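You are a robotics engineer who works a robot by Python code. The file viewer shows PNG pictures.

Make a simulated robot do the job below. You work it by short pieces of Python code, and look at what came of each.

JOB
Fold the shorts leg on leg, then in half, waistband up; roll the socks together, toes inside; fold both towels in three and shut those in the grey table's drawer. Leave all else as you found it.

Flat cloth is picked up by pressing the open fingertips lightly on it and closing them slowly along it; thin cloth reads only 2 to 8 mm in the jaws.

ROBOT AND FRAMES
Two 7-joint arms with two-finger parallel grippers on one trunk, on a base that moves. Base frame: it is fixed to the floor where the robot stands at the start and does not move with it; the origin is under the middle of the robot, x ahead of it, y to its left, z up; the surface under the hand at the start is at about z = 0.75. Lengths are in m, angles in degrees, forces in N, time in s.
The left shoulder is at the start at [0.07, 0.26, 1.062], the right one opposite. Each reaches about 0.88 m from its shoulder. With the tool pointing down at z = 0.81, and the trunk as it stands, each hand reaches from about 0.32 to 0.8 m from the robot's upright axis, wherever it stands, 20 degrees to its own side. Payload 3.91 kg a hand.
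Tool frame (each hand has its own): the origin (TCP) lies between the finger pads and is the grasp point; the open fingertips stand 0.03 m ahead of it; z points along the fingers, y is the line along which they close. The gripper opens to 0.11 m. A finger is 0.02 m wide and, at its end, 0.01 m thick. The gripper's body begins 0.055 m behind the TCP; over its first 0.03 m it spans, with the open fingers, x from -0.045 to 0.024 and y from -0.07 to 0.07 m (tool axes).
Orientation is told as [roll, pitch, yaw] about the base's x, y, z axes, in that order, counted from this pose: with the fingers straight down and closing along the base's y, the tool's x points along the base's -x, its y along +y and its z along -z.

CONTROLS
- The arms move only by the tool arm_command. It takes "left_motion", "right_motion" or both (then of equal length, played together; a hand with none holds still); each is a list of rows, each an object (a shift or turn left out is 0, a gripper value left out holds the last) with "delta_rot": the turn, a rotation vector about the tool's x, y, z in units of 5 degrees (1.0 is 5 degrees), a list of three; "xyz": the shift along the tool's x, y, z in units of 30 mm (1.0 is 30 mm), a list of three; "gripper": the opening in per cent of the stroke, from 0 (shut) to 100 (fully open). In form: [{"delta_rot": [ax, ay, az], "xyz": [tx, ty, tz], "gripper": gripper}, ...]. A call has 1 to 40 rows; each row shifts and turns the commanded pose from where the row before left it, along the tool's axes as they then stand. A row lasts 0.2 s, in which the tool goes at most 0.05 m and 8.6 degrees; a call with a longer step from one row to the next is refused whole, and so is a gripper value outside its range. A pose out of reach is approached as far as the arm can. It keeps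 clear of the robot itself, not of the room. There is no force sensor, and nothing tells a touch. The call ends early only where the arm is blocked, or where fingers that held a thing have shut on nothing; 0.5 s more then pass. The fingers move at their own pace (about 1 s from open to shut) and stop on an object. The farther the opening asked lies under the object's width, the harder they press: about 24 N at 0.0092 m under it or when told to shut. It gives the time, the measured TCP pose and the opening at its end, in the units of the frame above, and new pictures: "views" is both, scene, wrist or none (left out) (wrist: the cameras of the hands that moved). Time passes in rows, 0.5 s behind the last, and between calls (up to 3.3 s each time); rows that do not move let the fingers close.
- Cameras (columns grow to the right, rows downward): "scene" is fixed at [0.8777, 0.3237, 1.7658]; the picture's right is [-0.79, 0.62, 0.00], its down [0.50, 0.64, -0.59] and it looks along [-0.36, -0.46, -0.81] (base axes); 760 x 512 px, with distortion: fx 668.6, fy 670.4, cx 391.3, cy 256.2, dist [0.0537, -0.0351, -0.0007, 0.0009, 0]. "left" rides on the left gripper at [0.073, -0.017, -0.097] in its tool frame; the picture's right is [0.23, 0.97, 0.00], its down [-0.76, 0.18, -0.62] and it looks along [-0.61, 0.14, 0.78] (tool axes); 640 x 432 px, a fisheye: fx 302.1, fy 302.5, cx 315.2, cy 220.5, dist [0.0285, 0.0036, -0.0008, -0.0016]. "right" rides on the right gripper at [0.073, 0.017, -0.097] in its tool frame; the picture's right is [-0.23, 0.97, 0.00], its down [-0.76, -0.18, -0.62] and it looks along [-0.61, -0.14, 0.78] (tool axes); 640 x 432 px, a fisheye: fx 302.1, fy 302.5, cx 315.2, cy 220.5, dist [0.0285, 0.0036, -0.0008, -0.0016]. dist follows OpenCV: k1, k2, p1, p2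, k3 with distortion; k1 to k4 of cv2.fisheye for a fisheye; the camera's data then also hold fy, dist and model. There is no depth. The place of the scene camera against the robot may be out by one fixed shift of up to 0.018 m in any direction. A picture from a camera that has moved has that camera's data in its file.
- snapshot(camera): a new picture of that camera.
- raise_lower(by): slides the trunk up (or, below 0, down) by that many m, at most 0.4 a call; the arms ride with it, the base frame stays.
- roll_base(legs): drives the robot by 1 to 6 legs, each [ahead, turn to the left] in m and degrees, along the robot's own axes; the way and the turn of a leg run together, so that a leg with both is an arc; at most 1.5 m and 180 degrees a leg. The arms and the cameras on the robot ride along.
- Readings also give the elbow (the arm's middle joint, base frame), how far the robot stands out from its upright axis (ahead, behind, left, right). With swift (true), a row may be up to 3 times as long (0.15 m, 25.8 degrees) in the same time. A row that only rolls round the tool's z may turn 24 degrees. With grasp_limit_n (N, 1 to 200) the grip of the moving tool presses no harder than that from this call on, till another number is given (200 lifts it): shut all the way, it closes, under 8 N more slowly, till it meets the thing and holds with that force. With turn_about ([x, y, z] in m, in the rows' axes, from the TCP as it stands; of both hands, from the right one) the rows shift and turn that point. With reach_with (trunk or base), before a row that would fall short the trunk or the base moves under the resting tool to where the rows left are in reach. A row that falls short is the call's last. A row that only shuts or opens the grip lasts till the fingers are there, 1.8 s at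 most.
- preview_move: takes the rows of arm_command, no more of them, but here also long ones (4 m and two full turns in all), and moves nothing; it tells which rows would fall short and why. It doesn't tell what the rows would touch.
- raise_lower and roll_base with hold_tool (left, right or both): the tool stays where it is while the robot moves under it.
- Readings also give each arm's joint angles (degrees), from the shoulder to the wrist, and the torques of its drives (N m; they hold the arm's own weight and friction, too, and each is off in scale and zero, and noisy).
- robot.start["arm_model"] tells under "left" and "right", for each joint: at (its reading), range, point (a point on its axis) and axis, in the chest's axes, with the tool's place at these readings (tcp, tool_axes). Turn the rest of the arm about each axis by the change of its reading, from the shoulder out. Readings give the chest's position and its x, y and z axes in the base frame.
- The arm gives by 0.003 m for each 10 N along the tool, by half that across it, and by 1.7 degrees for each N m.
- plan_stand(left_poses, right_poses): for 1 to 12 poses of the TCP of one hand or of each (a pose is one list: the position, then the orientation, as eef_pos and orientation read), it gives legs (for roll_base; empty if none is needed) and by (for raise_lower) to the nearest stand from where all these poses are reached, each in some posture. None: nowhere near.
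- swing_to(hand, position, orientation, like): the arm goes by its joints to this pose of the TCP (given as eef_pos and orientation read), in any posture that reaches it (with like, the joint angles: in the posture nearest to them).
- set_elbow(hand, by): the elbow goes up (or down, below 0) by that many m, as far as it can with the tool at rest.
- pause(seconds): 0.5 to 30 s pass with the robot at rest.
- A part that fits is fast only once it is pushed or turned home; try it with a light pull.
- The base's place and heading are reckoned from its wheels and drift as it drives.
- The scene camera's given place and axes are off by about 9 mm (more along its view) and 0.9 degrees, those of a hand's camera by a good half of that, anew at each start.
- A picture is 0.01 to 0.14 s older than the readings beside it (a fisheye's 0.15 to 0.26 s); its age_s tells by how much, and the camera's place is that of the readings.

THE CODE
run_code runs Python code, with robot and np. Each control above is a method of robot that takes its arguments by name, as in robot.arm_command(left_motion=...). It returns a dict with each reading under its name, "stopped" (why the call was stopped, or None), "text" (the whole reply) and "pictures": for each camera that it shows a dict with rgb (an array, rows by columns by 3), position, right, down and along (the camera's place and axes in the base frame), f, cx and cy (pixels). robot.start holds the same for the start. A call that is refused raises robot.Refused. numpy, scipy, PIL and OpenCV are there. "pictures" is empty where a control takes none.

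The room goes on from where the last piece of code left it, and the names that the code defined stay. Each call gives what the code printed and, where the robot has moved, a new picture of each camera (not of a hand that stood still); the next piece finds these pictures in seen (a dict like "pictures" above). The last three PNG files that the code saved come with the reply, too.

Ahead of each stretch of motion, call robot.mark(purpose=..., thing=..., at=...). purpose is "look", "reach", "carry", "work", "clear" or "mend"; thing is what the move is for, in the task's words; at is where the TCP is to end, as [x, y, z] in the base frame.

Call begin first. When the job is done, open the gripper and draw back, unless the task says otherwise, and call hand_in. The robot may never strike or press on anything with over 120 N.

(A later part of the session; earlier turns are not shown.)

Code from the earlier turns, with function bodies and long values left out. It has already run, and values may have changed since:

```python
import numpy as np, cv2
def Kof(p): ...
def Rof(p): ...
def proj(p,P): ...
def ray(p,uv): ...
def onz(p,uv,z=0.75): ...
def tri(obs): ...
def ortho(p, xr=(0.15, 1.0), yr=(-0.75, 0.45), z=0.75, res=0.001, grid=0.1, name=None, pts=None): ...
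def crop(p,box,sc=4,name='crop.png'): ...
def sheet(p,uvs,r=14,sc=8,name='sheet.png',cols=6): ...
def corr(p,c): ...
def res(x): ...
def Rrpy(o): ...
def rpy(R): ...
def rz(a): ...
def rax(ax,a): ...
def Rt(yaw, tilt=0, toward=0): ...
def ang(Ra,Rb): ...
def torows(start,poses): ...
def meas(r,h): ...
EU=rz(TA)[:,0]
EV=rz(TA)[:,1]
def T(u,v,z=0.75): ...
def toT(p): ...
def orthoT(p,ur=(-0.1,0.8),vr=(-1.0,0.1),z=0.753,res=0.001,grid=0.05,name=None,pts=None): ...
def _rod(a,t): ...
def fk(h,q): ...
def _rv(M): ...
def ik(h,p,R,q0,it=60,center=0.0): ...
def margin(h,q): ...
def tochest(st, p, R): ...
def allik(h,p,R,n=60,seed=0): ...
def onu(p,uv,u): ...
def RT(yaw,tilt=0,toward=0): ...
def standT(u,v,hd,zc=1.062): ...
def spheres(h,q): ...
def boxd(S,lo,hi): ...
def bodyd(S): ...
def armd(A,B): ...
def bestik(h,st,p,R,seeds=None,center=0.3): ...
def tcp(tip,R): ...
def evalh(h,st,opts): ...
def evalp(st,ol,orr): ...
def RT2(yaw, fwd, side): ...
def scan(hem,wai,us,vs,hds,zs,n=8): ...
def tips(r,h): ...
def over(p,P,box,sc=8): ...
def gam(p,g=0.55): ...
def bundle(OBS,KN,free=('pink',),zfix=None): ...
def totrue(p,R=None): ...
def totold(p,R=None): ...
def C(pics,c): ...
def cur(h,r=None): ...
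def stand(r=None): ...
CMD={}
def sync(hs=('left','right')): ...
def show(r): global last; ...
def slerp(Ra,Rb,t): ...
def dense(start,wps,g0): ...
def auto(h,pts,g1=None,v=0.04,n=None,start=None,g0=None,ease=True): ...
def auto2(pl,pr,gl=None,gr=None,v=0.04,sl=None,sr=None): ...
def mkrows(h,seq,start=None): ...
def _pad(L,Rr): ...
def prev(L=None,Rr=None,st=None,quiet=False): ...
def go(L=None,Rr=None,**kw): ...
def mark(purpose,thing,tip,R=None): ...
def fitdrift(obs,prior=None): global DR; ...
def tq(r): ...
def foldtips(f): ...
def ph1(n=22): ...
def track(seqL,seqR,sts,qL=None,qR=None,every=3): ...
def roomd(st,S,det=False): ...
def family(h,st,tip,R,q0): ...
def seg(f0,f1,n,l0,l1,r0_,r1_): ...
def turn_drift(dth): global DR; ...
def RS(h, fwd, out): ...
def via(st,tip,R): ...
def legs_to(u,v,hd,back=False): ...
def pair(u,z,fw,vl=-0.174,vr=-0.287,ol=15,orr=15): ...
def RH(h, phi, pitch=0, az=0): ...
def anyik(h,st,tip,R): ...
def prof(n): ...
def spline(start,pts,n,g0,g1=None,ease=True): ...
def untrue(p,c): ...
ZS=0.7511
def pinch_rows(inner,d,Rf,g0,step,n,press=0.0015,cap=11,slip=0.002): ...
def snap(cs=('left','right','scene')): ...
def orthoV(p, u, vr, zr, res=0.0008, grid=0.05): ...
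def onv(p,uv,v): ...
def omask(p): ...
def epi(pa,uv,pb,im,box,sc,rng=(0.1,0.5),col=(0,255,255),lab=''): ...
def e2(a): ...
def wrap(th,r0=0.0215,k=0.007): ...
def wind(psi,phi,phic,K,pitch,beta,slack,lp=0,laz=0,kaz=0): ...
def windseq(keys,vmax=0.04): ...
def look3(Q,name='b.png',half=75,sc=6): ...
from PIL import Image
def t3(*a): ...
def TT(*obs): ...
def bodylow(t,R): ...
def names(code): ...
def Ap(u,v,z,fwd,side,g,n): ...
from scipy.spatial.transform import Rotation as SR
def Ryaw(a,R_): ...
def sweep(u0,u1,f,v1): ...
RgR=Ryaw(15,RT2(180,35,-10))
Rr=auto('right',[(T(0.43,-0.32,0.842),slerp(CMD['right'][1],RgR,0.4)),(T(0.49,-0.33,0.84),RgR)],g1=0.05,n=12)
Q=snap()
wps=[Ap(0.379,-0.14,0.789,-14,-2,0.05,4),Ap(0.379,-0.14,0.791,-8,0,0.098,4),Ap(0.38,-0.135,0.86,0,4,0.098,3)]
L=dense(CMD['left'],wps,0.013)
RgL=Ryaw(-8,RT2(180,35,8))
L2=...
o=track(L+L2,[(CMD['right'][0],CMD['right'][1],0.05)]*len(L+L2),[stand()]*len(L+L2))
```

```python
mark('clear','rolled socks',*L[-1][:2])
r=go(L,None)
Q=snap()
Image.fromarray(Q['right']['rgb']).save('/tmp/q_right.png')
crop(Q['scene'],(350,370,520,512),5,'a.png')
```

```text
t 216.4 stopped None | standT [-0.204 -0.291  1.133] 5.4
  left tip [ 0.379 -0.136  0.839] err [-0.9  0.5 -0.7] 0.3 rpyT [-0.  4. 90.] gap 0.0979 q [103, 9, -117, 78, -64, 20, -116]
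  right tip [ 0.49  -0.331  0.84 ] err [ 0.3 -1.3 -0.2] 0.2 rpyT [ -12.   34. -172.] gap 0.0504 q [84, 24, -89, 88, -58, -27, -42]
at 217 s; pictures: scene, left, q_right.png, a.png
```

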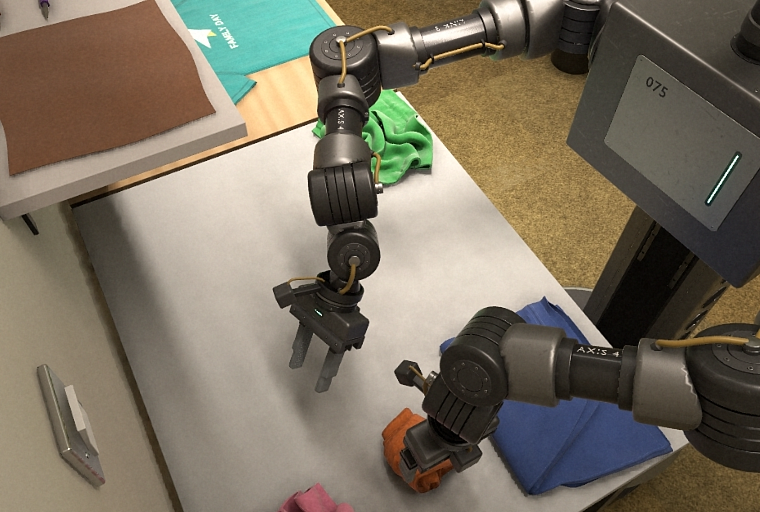

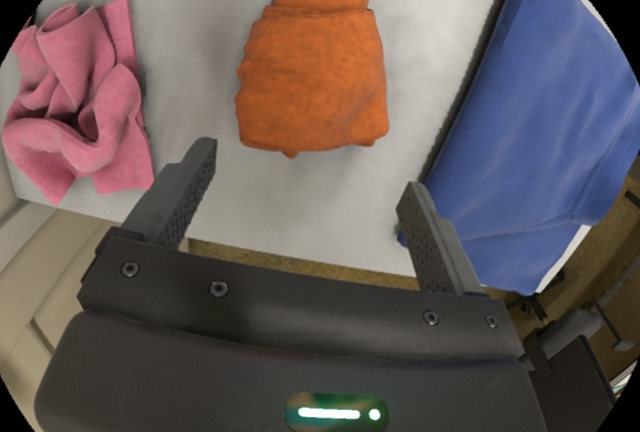

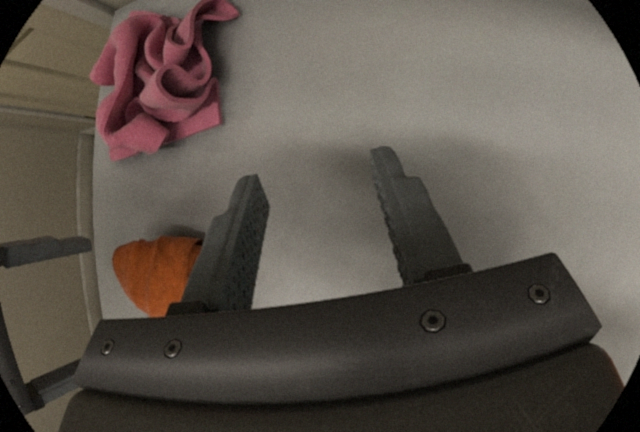

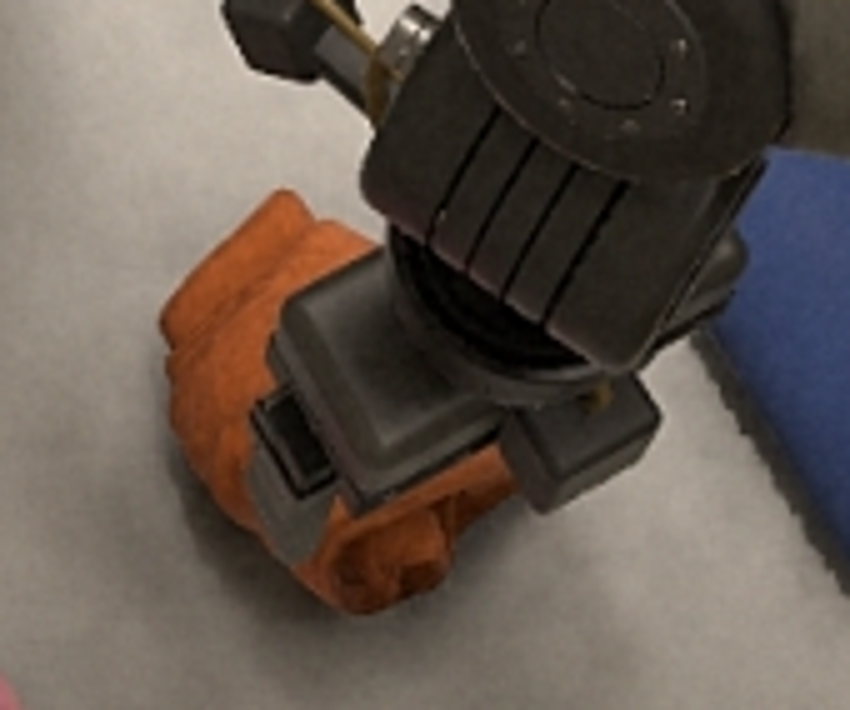

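```python
Q1=Q
crop(gam(Q['right'],0.6),(80,0,260,180),5,'a.png')
crop(gam(Q['left'],0.9),(0,0,180,220),4,'b.png')
a=orthoT(gam(Q['right'],0.6),(0.46,0.76),(-0.28,0.02),0.755,0.0004,0.05,'c.png')
```

```text
at 217 s; pictures: a.png, b.png, c.png
```

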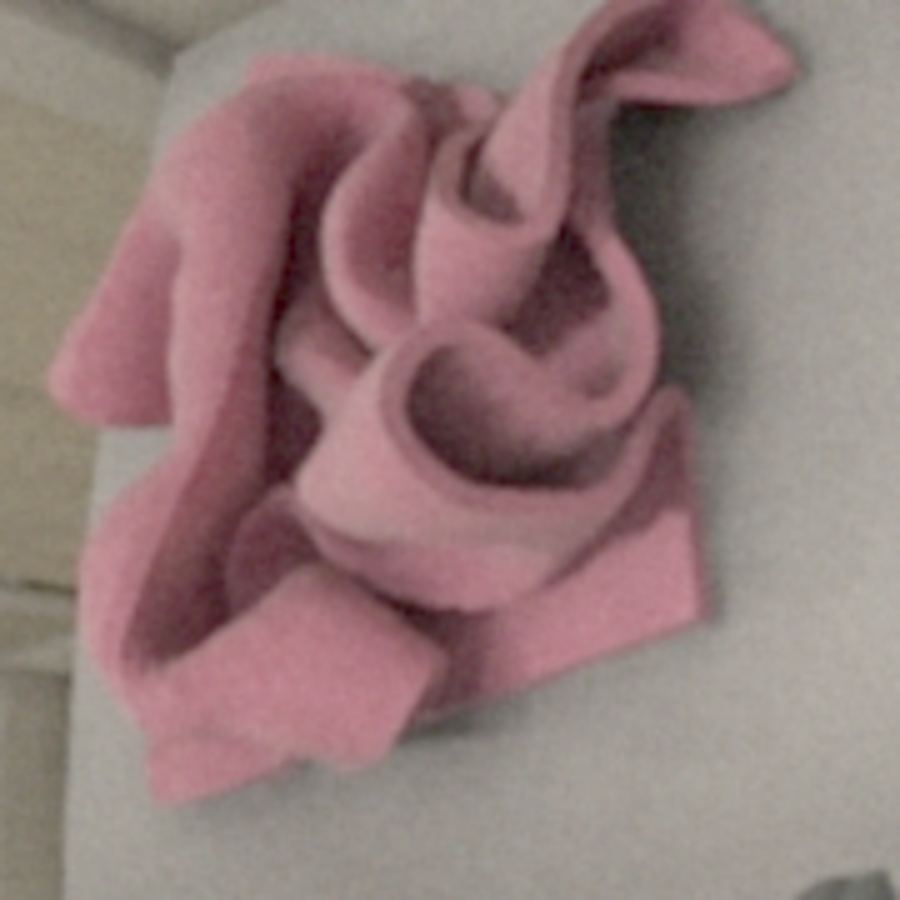

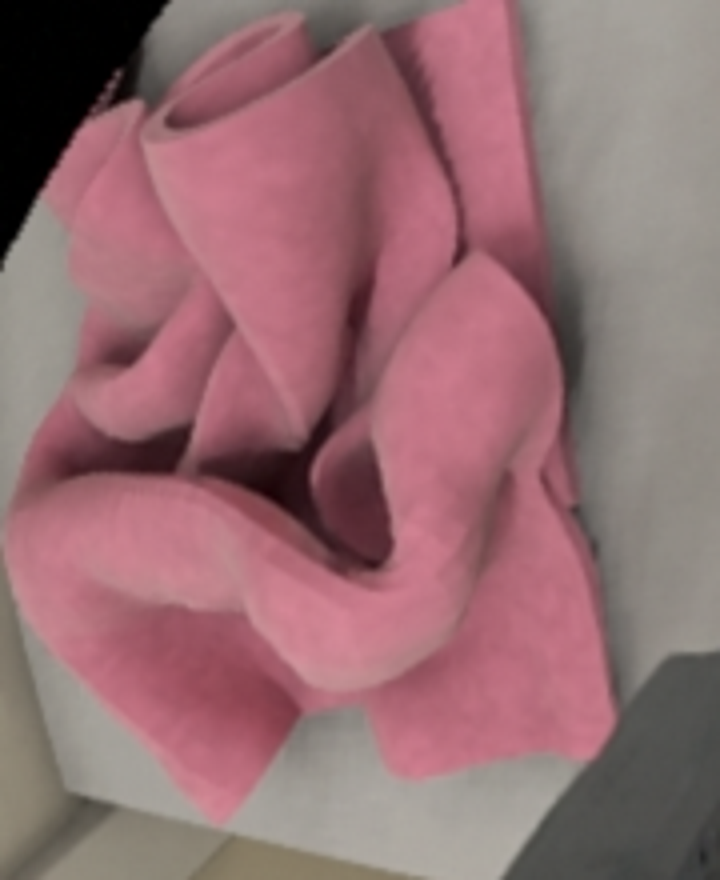

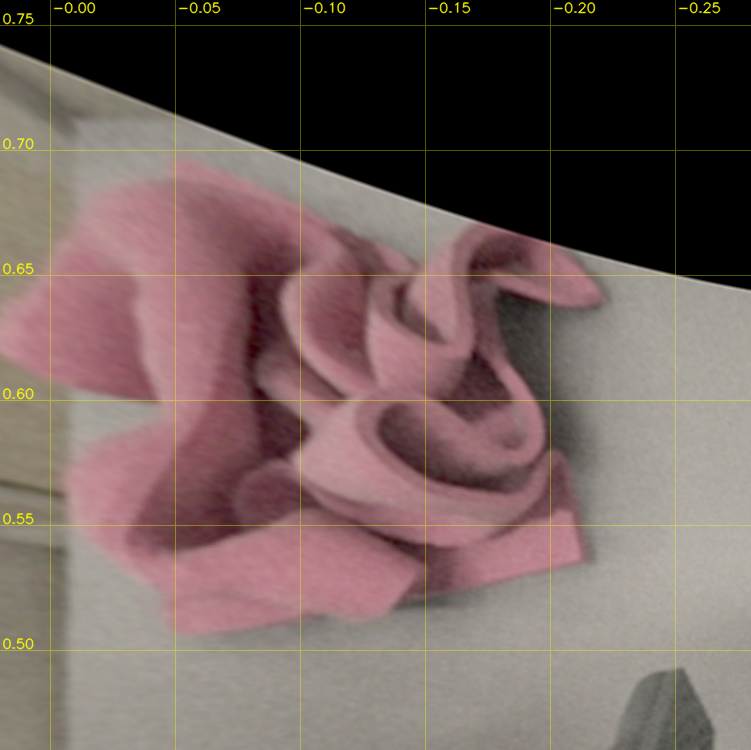

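```python
UP=np.array([0,0,1.])
def dirT(du,dv): 
    d=EU*du+EV*dv; return d/np.linalg.norm(d)
def contact_tip(P,R_,g,press=0.002):
    "fingertip centre so that the lowest finger corner is pressed; P = middle of the contact line (on the table)"
    sx=-np.sign(R_[2,0]) if abs(R_[2,0])>0.03 else 0.0
    c=R_[:,0]*0.01*sx
    low=c[2]-abs(R_[2,1])*(g/2+0.008)
    t=np.array([P[0]-c[0],P[1]-c[1],ZS-press-low])
    return t
def closing(P,d,R_,g0,n,lam=0.5,press=0.002,gend=0.0,zoff=0.0):
    "P: start middle of the contact line; d: outer->inner; lam 1: inner finger stays, 0: outer stays"
    out=[]
    for g in np.linspace(g0,gend,n+1)[1:]:
        ge=max(g,0.005)
        Pk=P+d*(lam-0.5)*(g0-ge)
        out.append((contact_tip(Pk,R_,ge,press)+UP*zoff,R_,float(g)))
    return out
print(np.round(onz(Q['right'],(221.5,123.5),0.754),4) if False else toT(onz(Q['right'],(221.5,123.5),0.754)).round(4), toT(onz(Q['right'],(217,80),0.755)).round(4), toT(onz(Q['right'],(165,143),0.754)).round(4), toT(onz(Q['right'],(113,161),0.755)).round(4))
print(toT(onz(Q['left'],(150,189),0.755)).round(4),toT(onz(Q['left'],(100,194),0.755)).round(4),toT(onz(Q['left'],(145,128),0.755)).round(4))
RpR=Ryaw(12,RT2(180,30,-2))
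dR=RpR[:,1]*np.sign(RpR[:,1]@EV); dR[2]=0; dR/=np.linalg.norm(dR)
g0=0.042
PR=T(0.5455,-0.2125,ZS)+dR*(g0/2-0.009)
tR=contact_tip(PR,RpR,g0)
print('tip',toT(tR), 'fingers',toT(PR-dR*g0/2),toT(PR+dR*g0/2))
Rr=auto('right',[(tR-RpR[:,2]*0.06-EV*0.03,slerp(CMD['right'][1],RpR,0.7)),(tR-RpR[:,2]*0.012,RpR)],g1=g0,n=10)
Rr+=dense(Rr[-1][:2],[(tR,RpR,g0,3)],g0)
RgL=Ryaw(-8,RT2(180,30,8))
L=auto('left',[(T(0.41,-0.10,0.862),slerp(CMD['left'][1],RgL,0.4)),(T(0.465,-0.03,0.835),RgL)],g1=0.042,n=13)
print(len(L),len(Rr))
prev(L,Rr)
o=track(L,Rr,[stand()]*len(L))
```

```text
[[ 0.536 -0.214  0.754]] [[ 0.577 -0.206  0.755]] [[ 0.521 -0.145  0.754]] [[ 0.506 -0.055  0.755]]
[[ 0.51  -0.052  0.755]] [[ 0.568 -0.035  0.755]] [[ 0.512 -0.11   0.755]]
tip [ 0.552 -0.199  0.755] fingers [ 0.547 -0.221  0.751] [ 0.539 -0.18   0.751]
13 13
preview: every row is in reach
0 hd 5 e 0.000 0.000 [ 103.   10. -116.   77.  -65.   19. -113.] [ 84.  23. -89.  86. -58. -27. -42.] arms 0.061 body 0.085 0.112 room 0.188 0.055
3 hd 5 e 0.000 0.000 [ 101.   18. -109.   81.  -63.   13.  -97.] [ 84.  12. -91.  72. -59. -26. -43.] arms 0.061 body 0.103 0.088 room 0.201 0.074
6 hd 5 e 0.000 0.000 [  97.   26. -103.   84.  -61.    4.  -80.] [ 81.  -0. -88.  52. -59. -26. -53.] arms 0.069 body 0.118 0.062 room 0.196 0.107
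9 hd 5 e 0.000 0.000 [ 92.  31. -97.  86. -59.  -6. -64.] [ 76. -11. -78.  27. -53. -30. -74.] arms 0.072 body 0.129 0.036 room 0.179 0.088
12 hd 5 e 0.000 0.000 [ 86.  33. -92.  85. -57. -15. -54.] [ 71. -11. -60.  25. -46. -42. -93.] arms 0.089 body 0.134 0.034 room 0.156 0.078
at 217 s; pictures: scene
```

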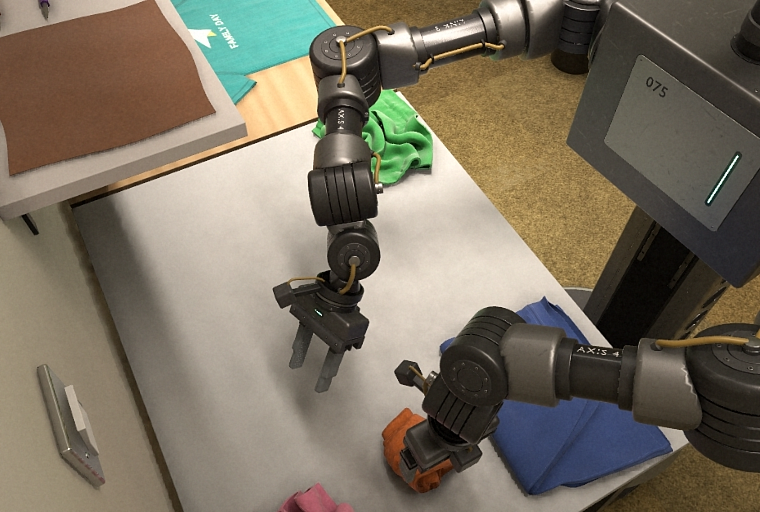

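```python
RpR=Ryaw(12,RT2(180,34,-2))
dR=RpR[:,1]*np.sign(RpR[:,1]@EV); dR[2]=0; dR/=np.linalg.norm(dR)
PR=T(0.5455,-0.2125,ZS)+dR*(g0/2-0.009)
tR=contact_tip(PR,RpR,g0)
Rr=auto('right',[(tR-RpR[:,2]*0.06-EV*0.03,slerp(CMD['right'][1],RpR,0.7)),(tR-RpR[:,2]*0.012,RpR)],g1=g0,n=10)
Rr+=dense(Rr[-1][:2],[(tR,RpR,g0,3)],g0)
cl=closing(PR,dR,RpR,g0,8,lam=0.3)
prev(L+[L[-1]]*8,Rr+cl)
# body clearance to the sock roll (top z 0.815, u<0.43, v in -0.21..-0.09)
for t,R,g in Rr[::2]+[Rr[-1]]:
    cs=[toT(t+R@np.array([x,y,z])) for x in (-0.045,0.024) for y in (-0.07,0.07) for z in (-0.085,-0.115)]
    cs=np.array(cs); k=cs[:,2].argmin(); print(cs[k].round(3), cs[:,0].min().round(3))
mark('reach','pink towel',*Rr[-1][:2])
r=go(L,Rr)
Q=snap()
crop(gam(Q['right'],0.6),(200,40,440,240),4,'a.png')
```

```text
preview: every row is in reach
[ 0.428 -0.417  0.87 ] 0.377
[ 0.435 -0.381  0.864] 0.386
[ 0.445 -0.346  0.853] 0.397
[ 0.458 -0.316  0.837] 0.411
[ 0.473 -0.293  0.814] 0.427
[ 0.479 -0.288  0.805] 0.433
[ 0.483 -0.287  0.799] 0.438
[ 0.483 -0.287  0.799] 0.438
t 219.6 stopped None | standT [-0.204 -0.291  1.134] 5.4
  left tip [ 0.464 -0.03   0.835] err [-1.1  0.3 -0.1] 0.1 rpyT [  9.  30. 177.] gap 0.0438 q [90, 34, -100, 86, -52, -12, -52]
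  right tip [ 0.55  -0.2    0.758] err [-0.9 -0.6  2. ] 0.3 rpyT [  -3.   34. -170.] gap 0.0414 q [79, -10, -98, 33, -48, -20, -57]
at 220 s; pictures: scene, right, left, a.png
```

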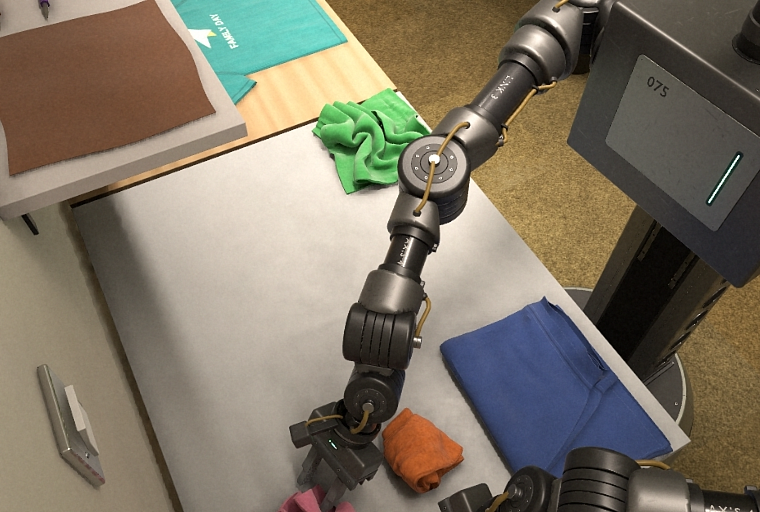

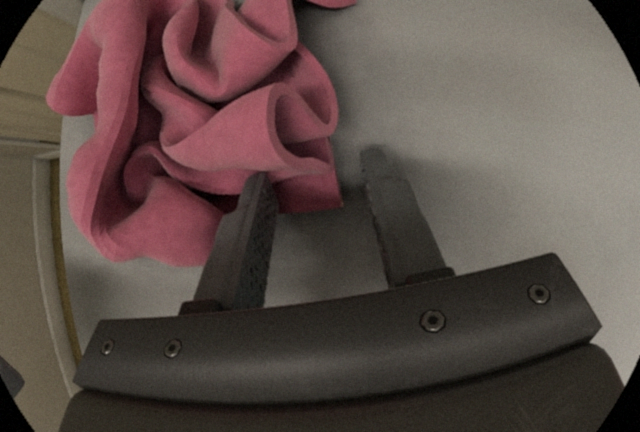

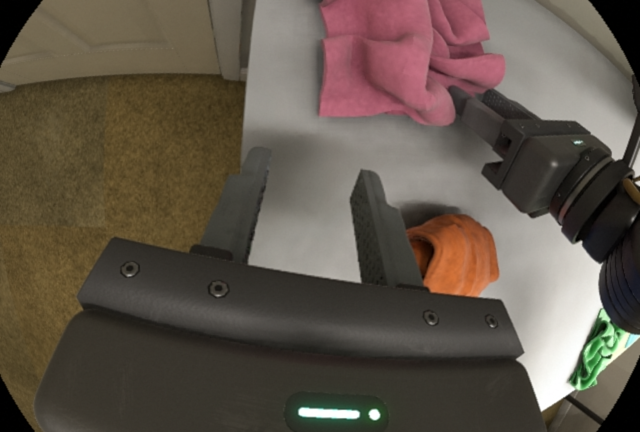

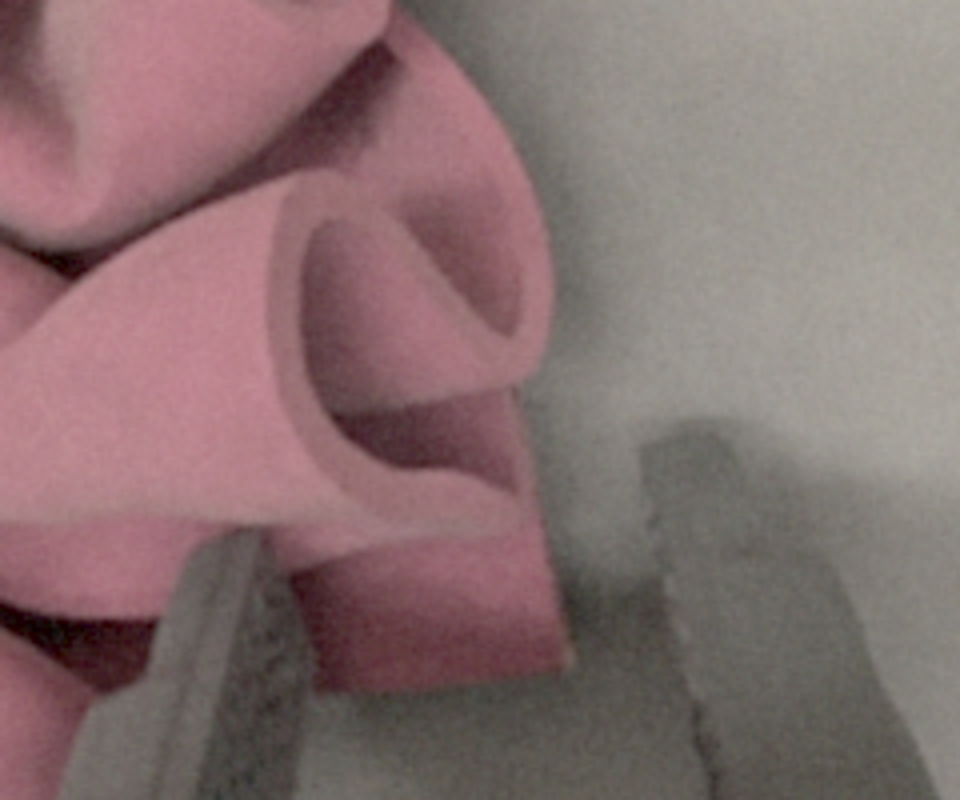

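```python
for uv in [(319,116),(323,80),(323,40),(360,117),(405,114)]:
    print(toT(onz(Q['left'],uv,0.755)).round(4))
cl=closing(PR,dR,RpR,g0,8,lam=0.3)
cl=[(t-EU*0.007*min(1,(i+1)/5),R,g) for i,(t,R,g) in enumerate(cl)]
mark('work','pink towel',*cl[-1][:2])
r=go(None,cl)
Q=snap()
crop(gam(Q['right'],0.6),(200,40,440,240),4,'a.png')
crop(gam(Q['left'],0.9),(300,0,540,160),4,'b.png')
```

```text
[[ 0.507 -0.052  0.755]]
[[ 0.536 -0.053  0.755]]
[[ 0.57  -0.05   0.755]]
[[ 0.511 -0.086  0.755]]
[[ 0.52  -0.127  0.755]]
t 226.2 stopped None | standT [-0.204 -0.291  1.133] 5.4
  left tip [ 0.464 -0.029  0.835] err [-1.1  0.5 -0.2] 0.1 rpyT [  9.  30. 176.] gap 0.0438 q [90, 34, -100, 86, -52, -12, -52]
  right tip [ 0.545 -0.206  0.758] err [-0.6  0.6  3.2] 0.3 rpyT [  -3.   34. -169.] gap 0.0077 q [79, -8, -97, 39, -49, -22, -55]
at 226 s; pictures: scene, right, a.png, b.png
```

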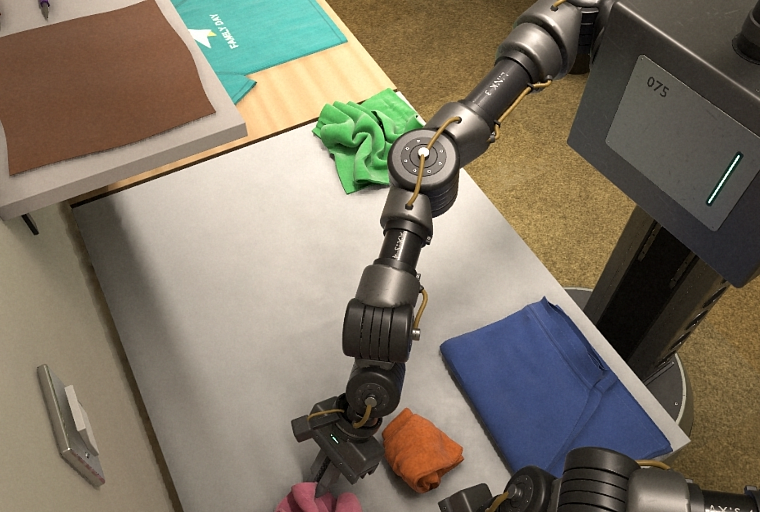

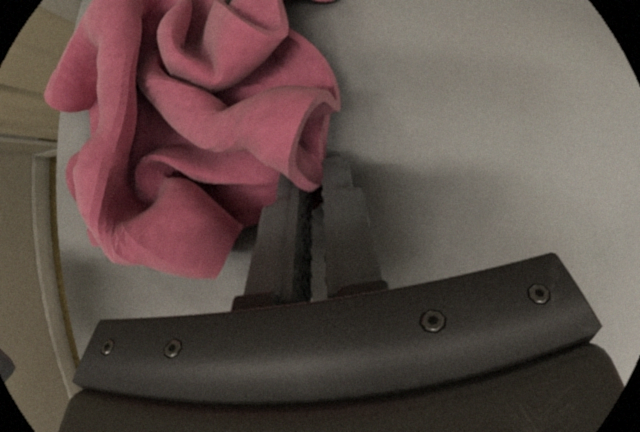

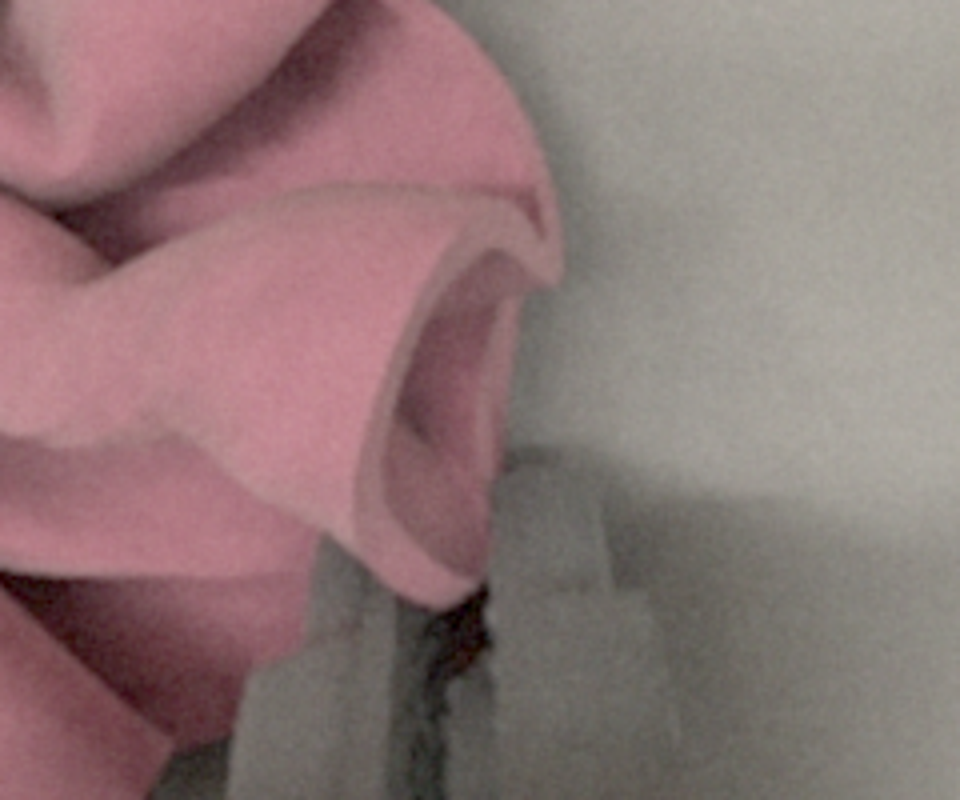

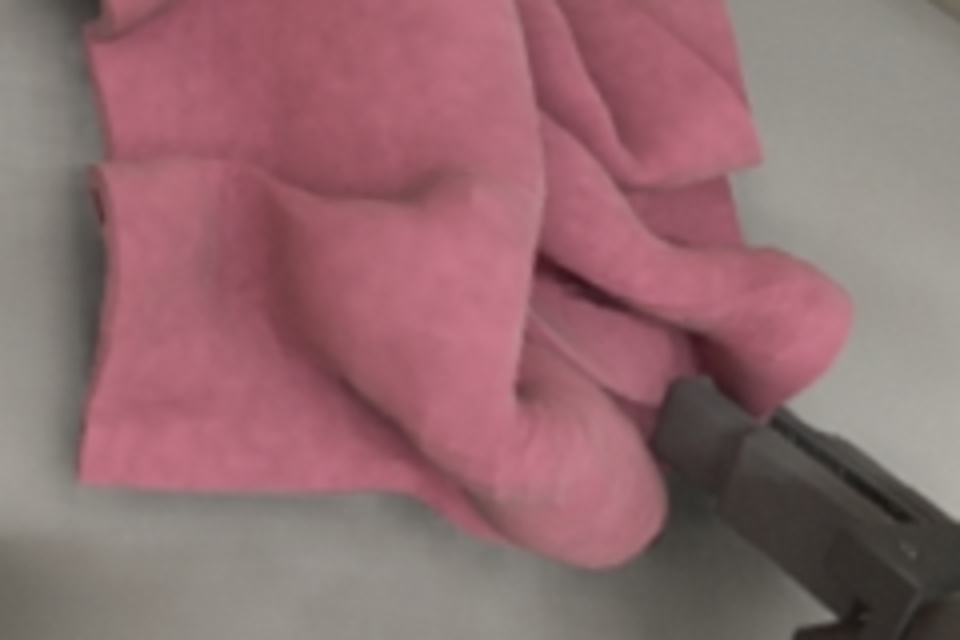

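```python
for uv in [(320,121),(324,85),(367,122)]:
    print(toT(onz(Q['left'],uv,0.755)).round(4))
RpL=RT2(180,28,2)
dL=-EV.copy()
PL=T(0.520,-0.054,ZS)+dL*(g0/2-0.009)
tL=contact_tip(PL,RpL,g0,0.0015)
L=auto('left',[(tL-RpL[:,2]*0.045+EV*0.01,slerp(CMD['left'][1],RpL,0.7)),(tL-RpL[:,2]*0.012,RpL)],g1=g0,n=7)
L+=dense(L[-1][:2],[(tL,RpL,g0,3)],g0)
tRh=CMD['right'][0]+UP*0.012
RRh=Ryaw(8,RT2(180,36,-22))
Rr=dense(CMD['right'],[(tRh,RRh,0.0,5),(tRh,RRh,0.0,5)],0.0)
print([round(float(bodylow(t,R)),3) for t,R,g in Rr], round(float(bodylow(*L[-1][:2])),3))
prev(L,Rr)
o=track(L,Rr,[stand()]*len(L))
```

```text
[[ 0.503 -0.052  0.755]]
[[ 0.532 -0.054  0.755]]
[[ 0.507 -0.092  0.755]]
[0.043, 0.04, 0.036, 0.033, 0.029, 0.029, 0.029, 0.029, 0.029, 0.029] 0.056
preview: every row is in reach
0 hd 5 e 0.000 0.000 [ 88.  32. -96.  84. -55. -14. -53.] [ 76.  -4. -90.  43. -48. -26. -58.] arms 0.093 body 0.131 0.052 room 0.153 0.073
3 hd 5 e 0.000 0.000 [ 83.  23. -92.  70. -58. -18. -55.] [ 71.   3. -78.  52. -43. -29. -61.] arms 0.054 body 0.112 0.066 room 0.123 0.072
6 hd 5 e 0.000 0.000 [ 79.  16. -89.  59. -58. -22. -60.] [ 68.   5. -74.  54. -41. -29. -62.] arms 0.031 body 0.098 0.069 room 0.091 0.071
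9 hd 5 e 0.000 0.000 [ 77.  15. -85.  55. -57. -24. -64.] [ 67.   5. -72.  54. -42. -30. -64.] arms 0.031 body 0.094 0.068 room 0.081 0.071
at 226 s; pictures: scene
```

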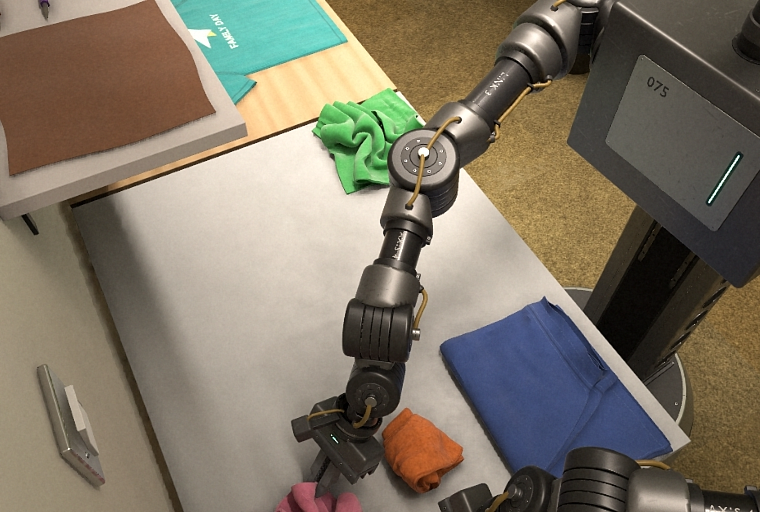

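```python
PL=T(0.516,-0.054,ZS)+dL*(g0/2-0.009)
tL=contact_tip(PL,RpL,g0,0.0015)
L=auto('left',[(tL-RpL[:,2]*0.045+EV*0.01,slerp(CMD['left'][1],RpL,0.7)),(tL-RpL[:,2]*0.012,RpL)],g1=g0,n=7)
L+=dense(L[-1][:2],[(tL,RpL,g0,3)],g0)
mark('reach','pink towel',*L[-1][:2])
r=go(L,Rr)
Q=snap()
crop(gam(Q['left'],0.8),(200,40,440,240),4,'b.png')
```

```text
t 228.7 stopped None | standT [-0.204 -0.291  1.134] 5.4
  left tip [ 0.524 -0.066  0.756] err [-1.2  0.2  0.8] 0.2 rpyT [   2.   28. -179.] gap 0.0438 q [84, 15, -104, 60, -50, -14, -52]
  right tip [ 0.545 -0.208  0.767] err [-0.4 -1.5  0.4] 0.3 rpyT [-27.  33. 173.] gap 0.0068 q [75, 5, -90, 55, -38, -21, -48]
at 229 s; pictures: scene, right, left, b.png
```

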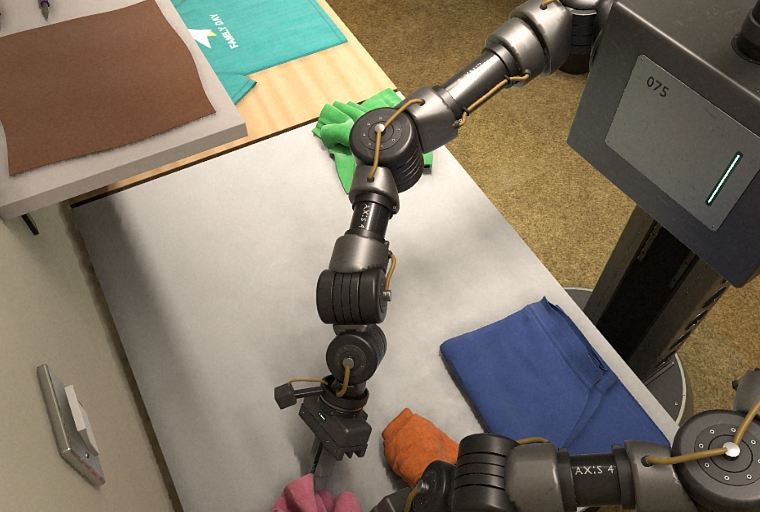

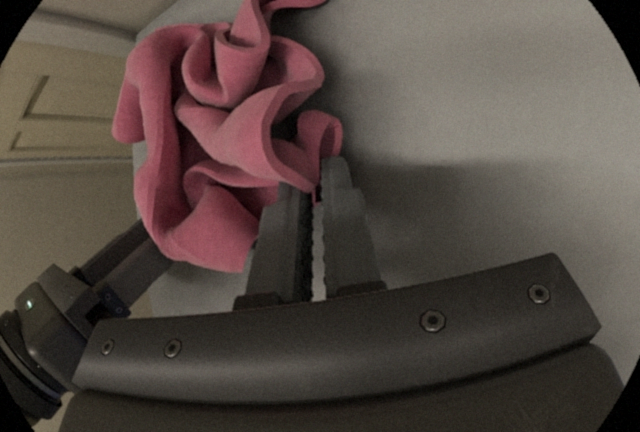

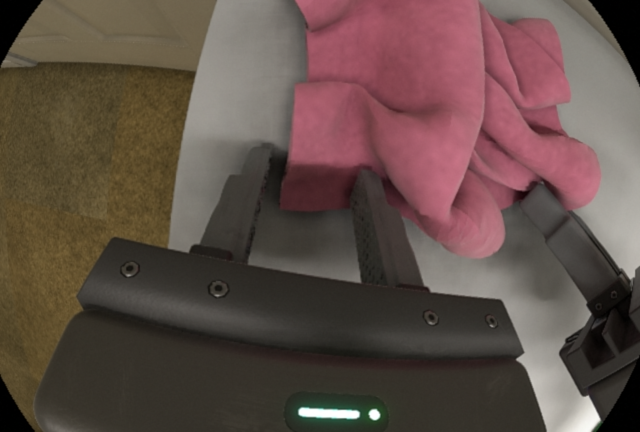

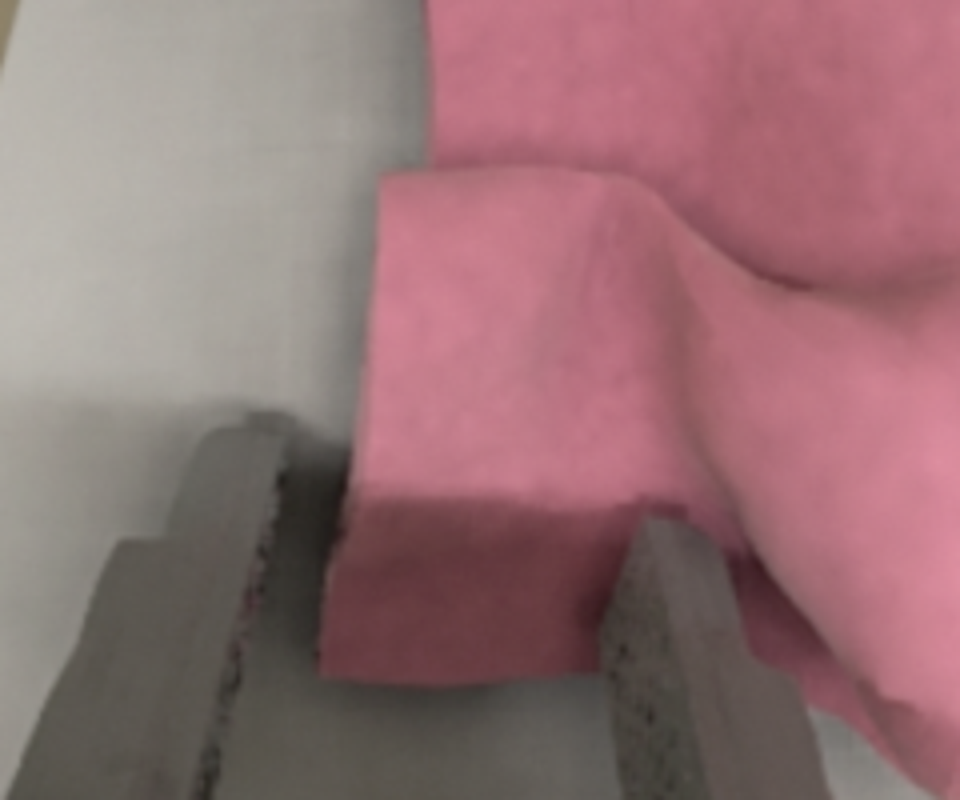

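```python
cl=closing(PL,dL,RpL,g0,8,lam=0.45,press=0.002)
hold=[(CMD['right'][0],CMD['right'][1],0.0)]*len(cl)
def pairpose(u,v,z,s,fwd,side,yaw=0):
    c=T(u,v,z); e=Ryaw(yaw,np.eye(3))@EV
    return (c+e*s/2,Ryaw(yaw,RT2(180,fwd,side))),(c-e*s/2,Ryaw(yaw,RT2(180,fwd,-side)))
way=[pairpose(0.53,-0.14,0.84,0.143,38,14,5),pairpose(0.505,-0.17,0.98,0.143,52,16,2)]
L2,R2=auto2([w[0] for w in way],[w[1] for w in way],0.0,0.0,v=0.025,sl=cl[-1][:2],sr=CMD['right'])
L2=[(t,R,0.0) for t,R,g in L2]; R2=[(t,R,0.0) for t,R,g in R2]
print(len(L2))
prev(cl+L2,hold+R2)
o=track(cl+L2,hold+R2,[stand()]*len(cl+L2))
mark('work','pink towel',*cl[-1][:2])
r=go(cl,None)
```

```text
11
preview: every row is in reach
0 hd 5 e 0.000 0.000 [ 81.  15. -97.  58. -53. -17. -56.] [ 73.   5. -86.  55. -39. -23. -52.] arms 0.031 body 0.096 0.071 room 0.080 0.071
3 hd 5 e 0.000 0.000 [ 77.  16. -88.  57. -56. -23. -62.] [ 70.   5. -79.  55. -40. -27. -58.] arms 0.032 body 0.096 0.070 room 0.080 0.071
6 hd 5 e 0.000 0.000 [ 76.  16. -84.  56. -57. -25. -64.] [ 69.   5. -75.  55. -41. -29. -61.] arms 0.033 body 0.096 0.069 room 0.080 0.071
9 hd 5 e 0.000 0.000 [ 76.  20. -80.  65. -57. -28. -60.] [ 70.   5. -72.  58. -47. -35. -59.] arms 0.030 body 0.105 0.070 room 0.104 0.101
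12 hd 5 e 0.000 0.000 [ 78.  27. -77.  80. -55. -32. -49.] [ 75.   5. -70.  66. -59. -46. -48.] arms 0.026 body 0.120 0.072 room 0.160 0.099
15 hd 5 e 0.000 0.000 [ 84.  29. -79.  90. -57. -36. -40.] [ 82.   8. -74.  79. -67. -49. -30.] arms 0.024 body 0.125 0.081 room 0.206 0.090
18 hd 5 e 0.000 0.000 [ 90.  29. -83.  97. -58. -39. -32.] [ 96.  10. -90.  88. -68. -43.  -9.] arms 0.021 body 0.126 0.084 room 0.219 0.105
t 232.2 stopped None | standT [-0.204 -0.291  1.133] 5.4
  left tip [ 0.524 -0.064  0.757] err [-0.5 -0.3  2.4] 0.3 rpyT [   2.   28. -179.] gap 0.0051 q [84, 15, -104, 59, -51, -14, -52]
  right tip [ 0.545 -0.208  0.768] err [-0.6 -1.9  0.5] 0.3 rpyT [-27.  33. 173.] gap 0.0068 q [75, 5, -90, 55, -38, -21, -48]
at 232 s; pictures: scene, left
```

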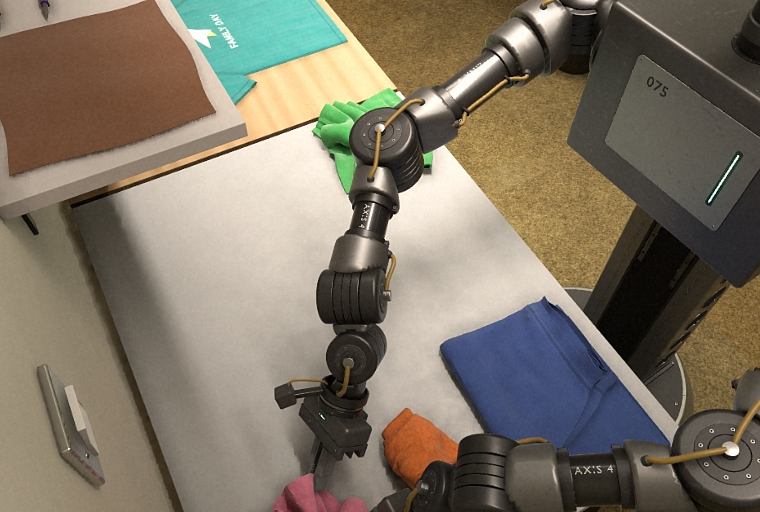

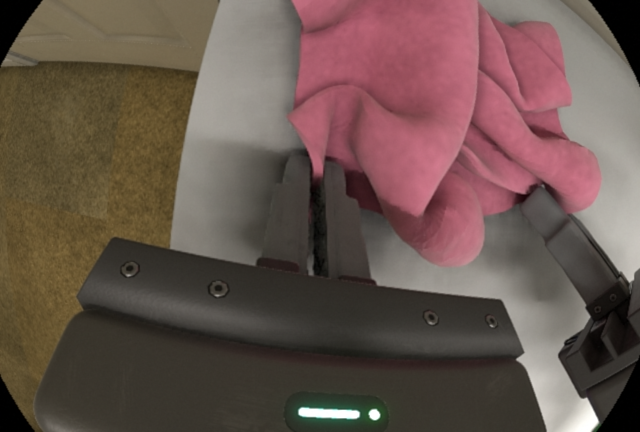

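```python
def RP(fwd,side,yaw=0):
    "camera far side; tips forward by fwd; side>0: tips toward -v (about the tool's x)"
    R_=RT2(180,fwd,0)
    A=R_@SR.from_euler('x',side,degrees=True).as_matrix()
    if side!=0 and (A[:,2]@EV)*side>0: A=R_@SR.from_euler('x',-side,degrees=True).as_matrix()
    return Ryaw(yaw,A)
def pairpose(u,v,z,s,fwd,side,yaw=0):
    c=T(u,v,z); e=Ryaw(yaw,np.eye(3))@EV
    return (c+e*s/2,RP(fwd,side,yaw)),(c-e*s/2,RP(fwd,-side,yaw))
def pairpath(way,g=0.0,v=0.025):
    A,B=auto2([w[0] for w in way],[w[1] for w in way],g,g,v=v)
    return [(t,R,g) for t,R,_ in A],[(t,R,g) for t,R,_ in B]
L2,R2=pairpath([pairpose(0.53,-0.14,0.84,0.143,38,14,5),pairpose(0.505,-0.17,0.99,0.143,52,16,2)])
prev(L2,R2)
o=track(L2,R2,[stand()]*len(L2))
mark('carry','pink towel',*L2[-1][:2])
r=go(L2,R2)
Q=snap()
```

```text
preview: every row is in reach
0 hd 5 e 0.000 0.000 [ 81.  17. -97.  61. -52. -18. -55.] [ 74.   5. -86.  57. -41. -24. -52.] arms 0.034 body 0.100 0.072 room 0.088 0.081
3 hd 5 e 0.000 0.000 [ 80.  27. -84.  77. -51. -24. -58.] [ 79.   6. -80.  64. -54. -33. -53.] arms 0.041 body 0.120 0.075 room 0.143 0.093
6 hd 5 e 0.000 0.000 [ 83.  30. -80.  87. -53. -28. -56.] [ 84.  10. -79.  78. -59. -40. -44.] arms 0.046 body 0.128 0.086 room 0.200 0.080
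9 hd 5 e 0.000 0.000 [ 88.  32. -80.  95. -54. -31. -51.] [ 92.  14. -84.  89. -62. -41. -32.] arms 0.049 body 0.132 0.094 room 0.216 0.091
10 hd 5 e 0.000 0.000 [ 89.  32. -80.  97. -54. -31. -50.] [ 95.  14. -87.  90. -62. -40. -30.] arms 0.050 body 0.132 0.095 room 0.218 0.095
t 234.9 stopped None | standT [-0.204 -0.291  1.131] 5.4
  left tip [ 0.503 -0.098  0.989] err [ 0.6  0.5 -1.2] 0.3 rpyT [  16.   52. -178.] gap 0.0044 q [98, 33, -94, 97, -46, -27, -46]
  right tip [ 0.508 -0.243  0.99 ] err [ 0.2 -1.8  0.3] 0.1 rpyT [ -16.   52. -178.] gap 0.0068 q [94, 14, -85, 90, -63, -41, -30]
at 235 s; pictures: scene, right, left
```

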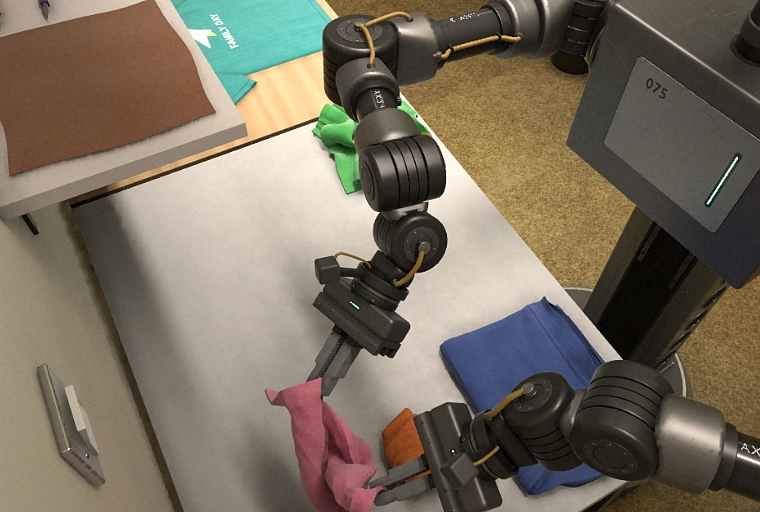

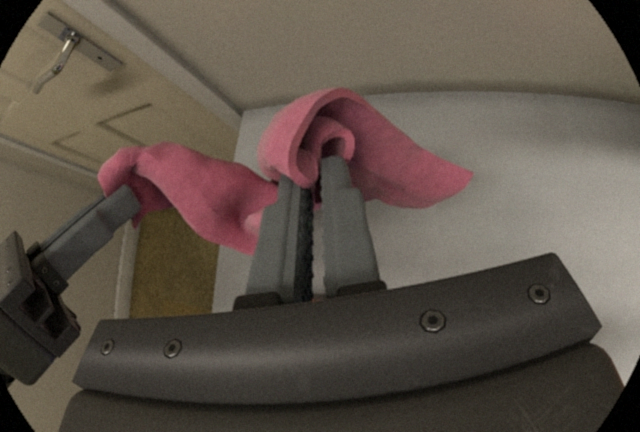

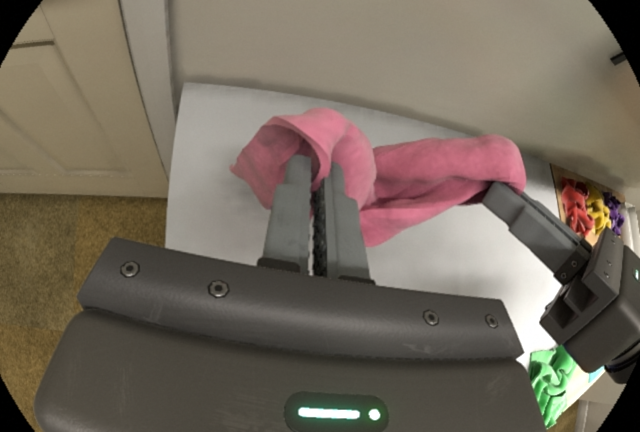

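```python
crop(Q['scene'],(240,350,420,512),5,'a.png')
crop(gam(Q['right'],0.6),(80,70,490,270),3,'b.png')
crop(gam(Q['left'],0.8),(210,90,550,260),3,'c.png')
TT(('scene',(265,389)),('right',(473,175)))
TT(('left',(230,168)),('right',(136,227)))
TT(('left',(368,246)),('right',(250,253)))
```

```text
[ 0.552 -0.328  0.876] [[0.9, 0.3], [1.1, -1.2]]
[ 0.499 -0.061  0.958] [[2.3, 26.9], [-3.1, -17.1]]
[ 0.475 -0.167  0.922] [[-0.0, -0.5], [-0.0, 0.5]]
at 235 s; pictures: a.png, b.png, c.png
```

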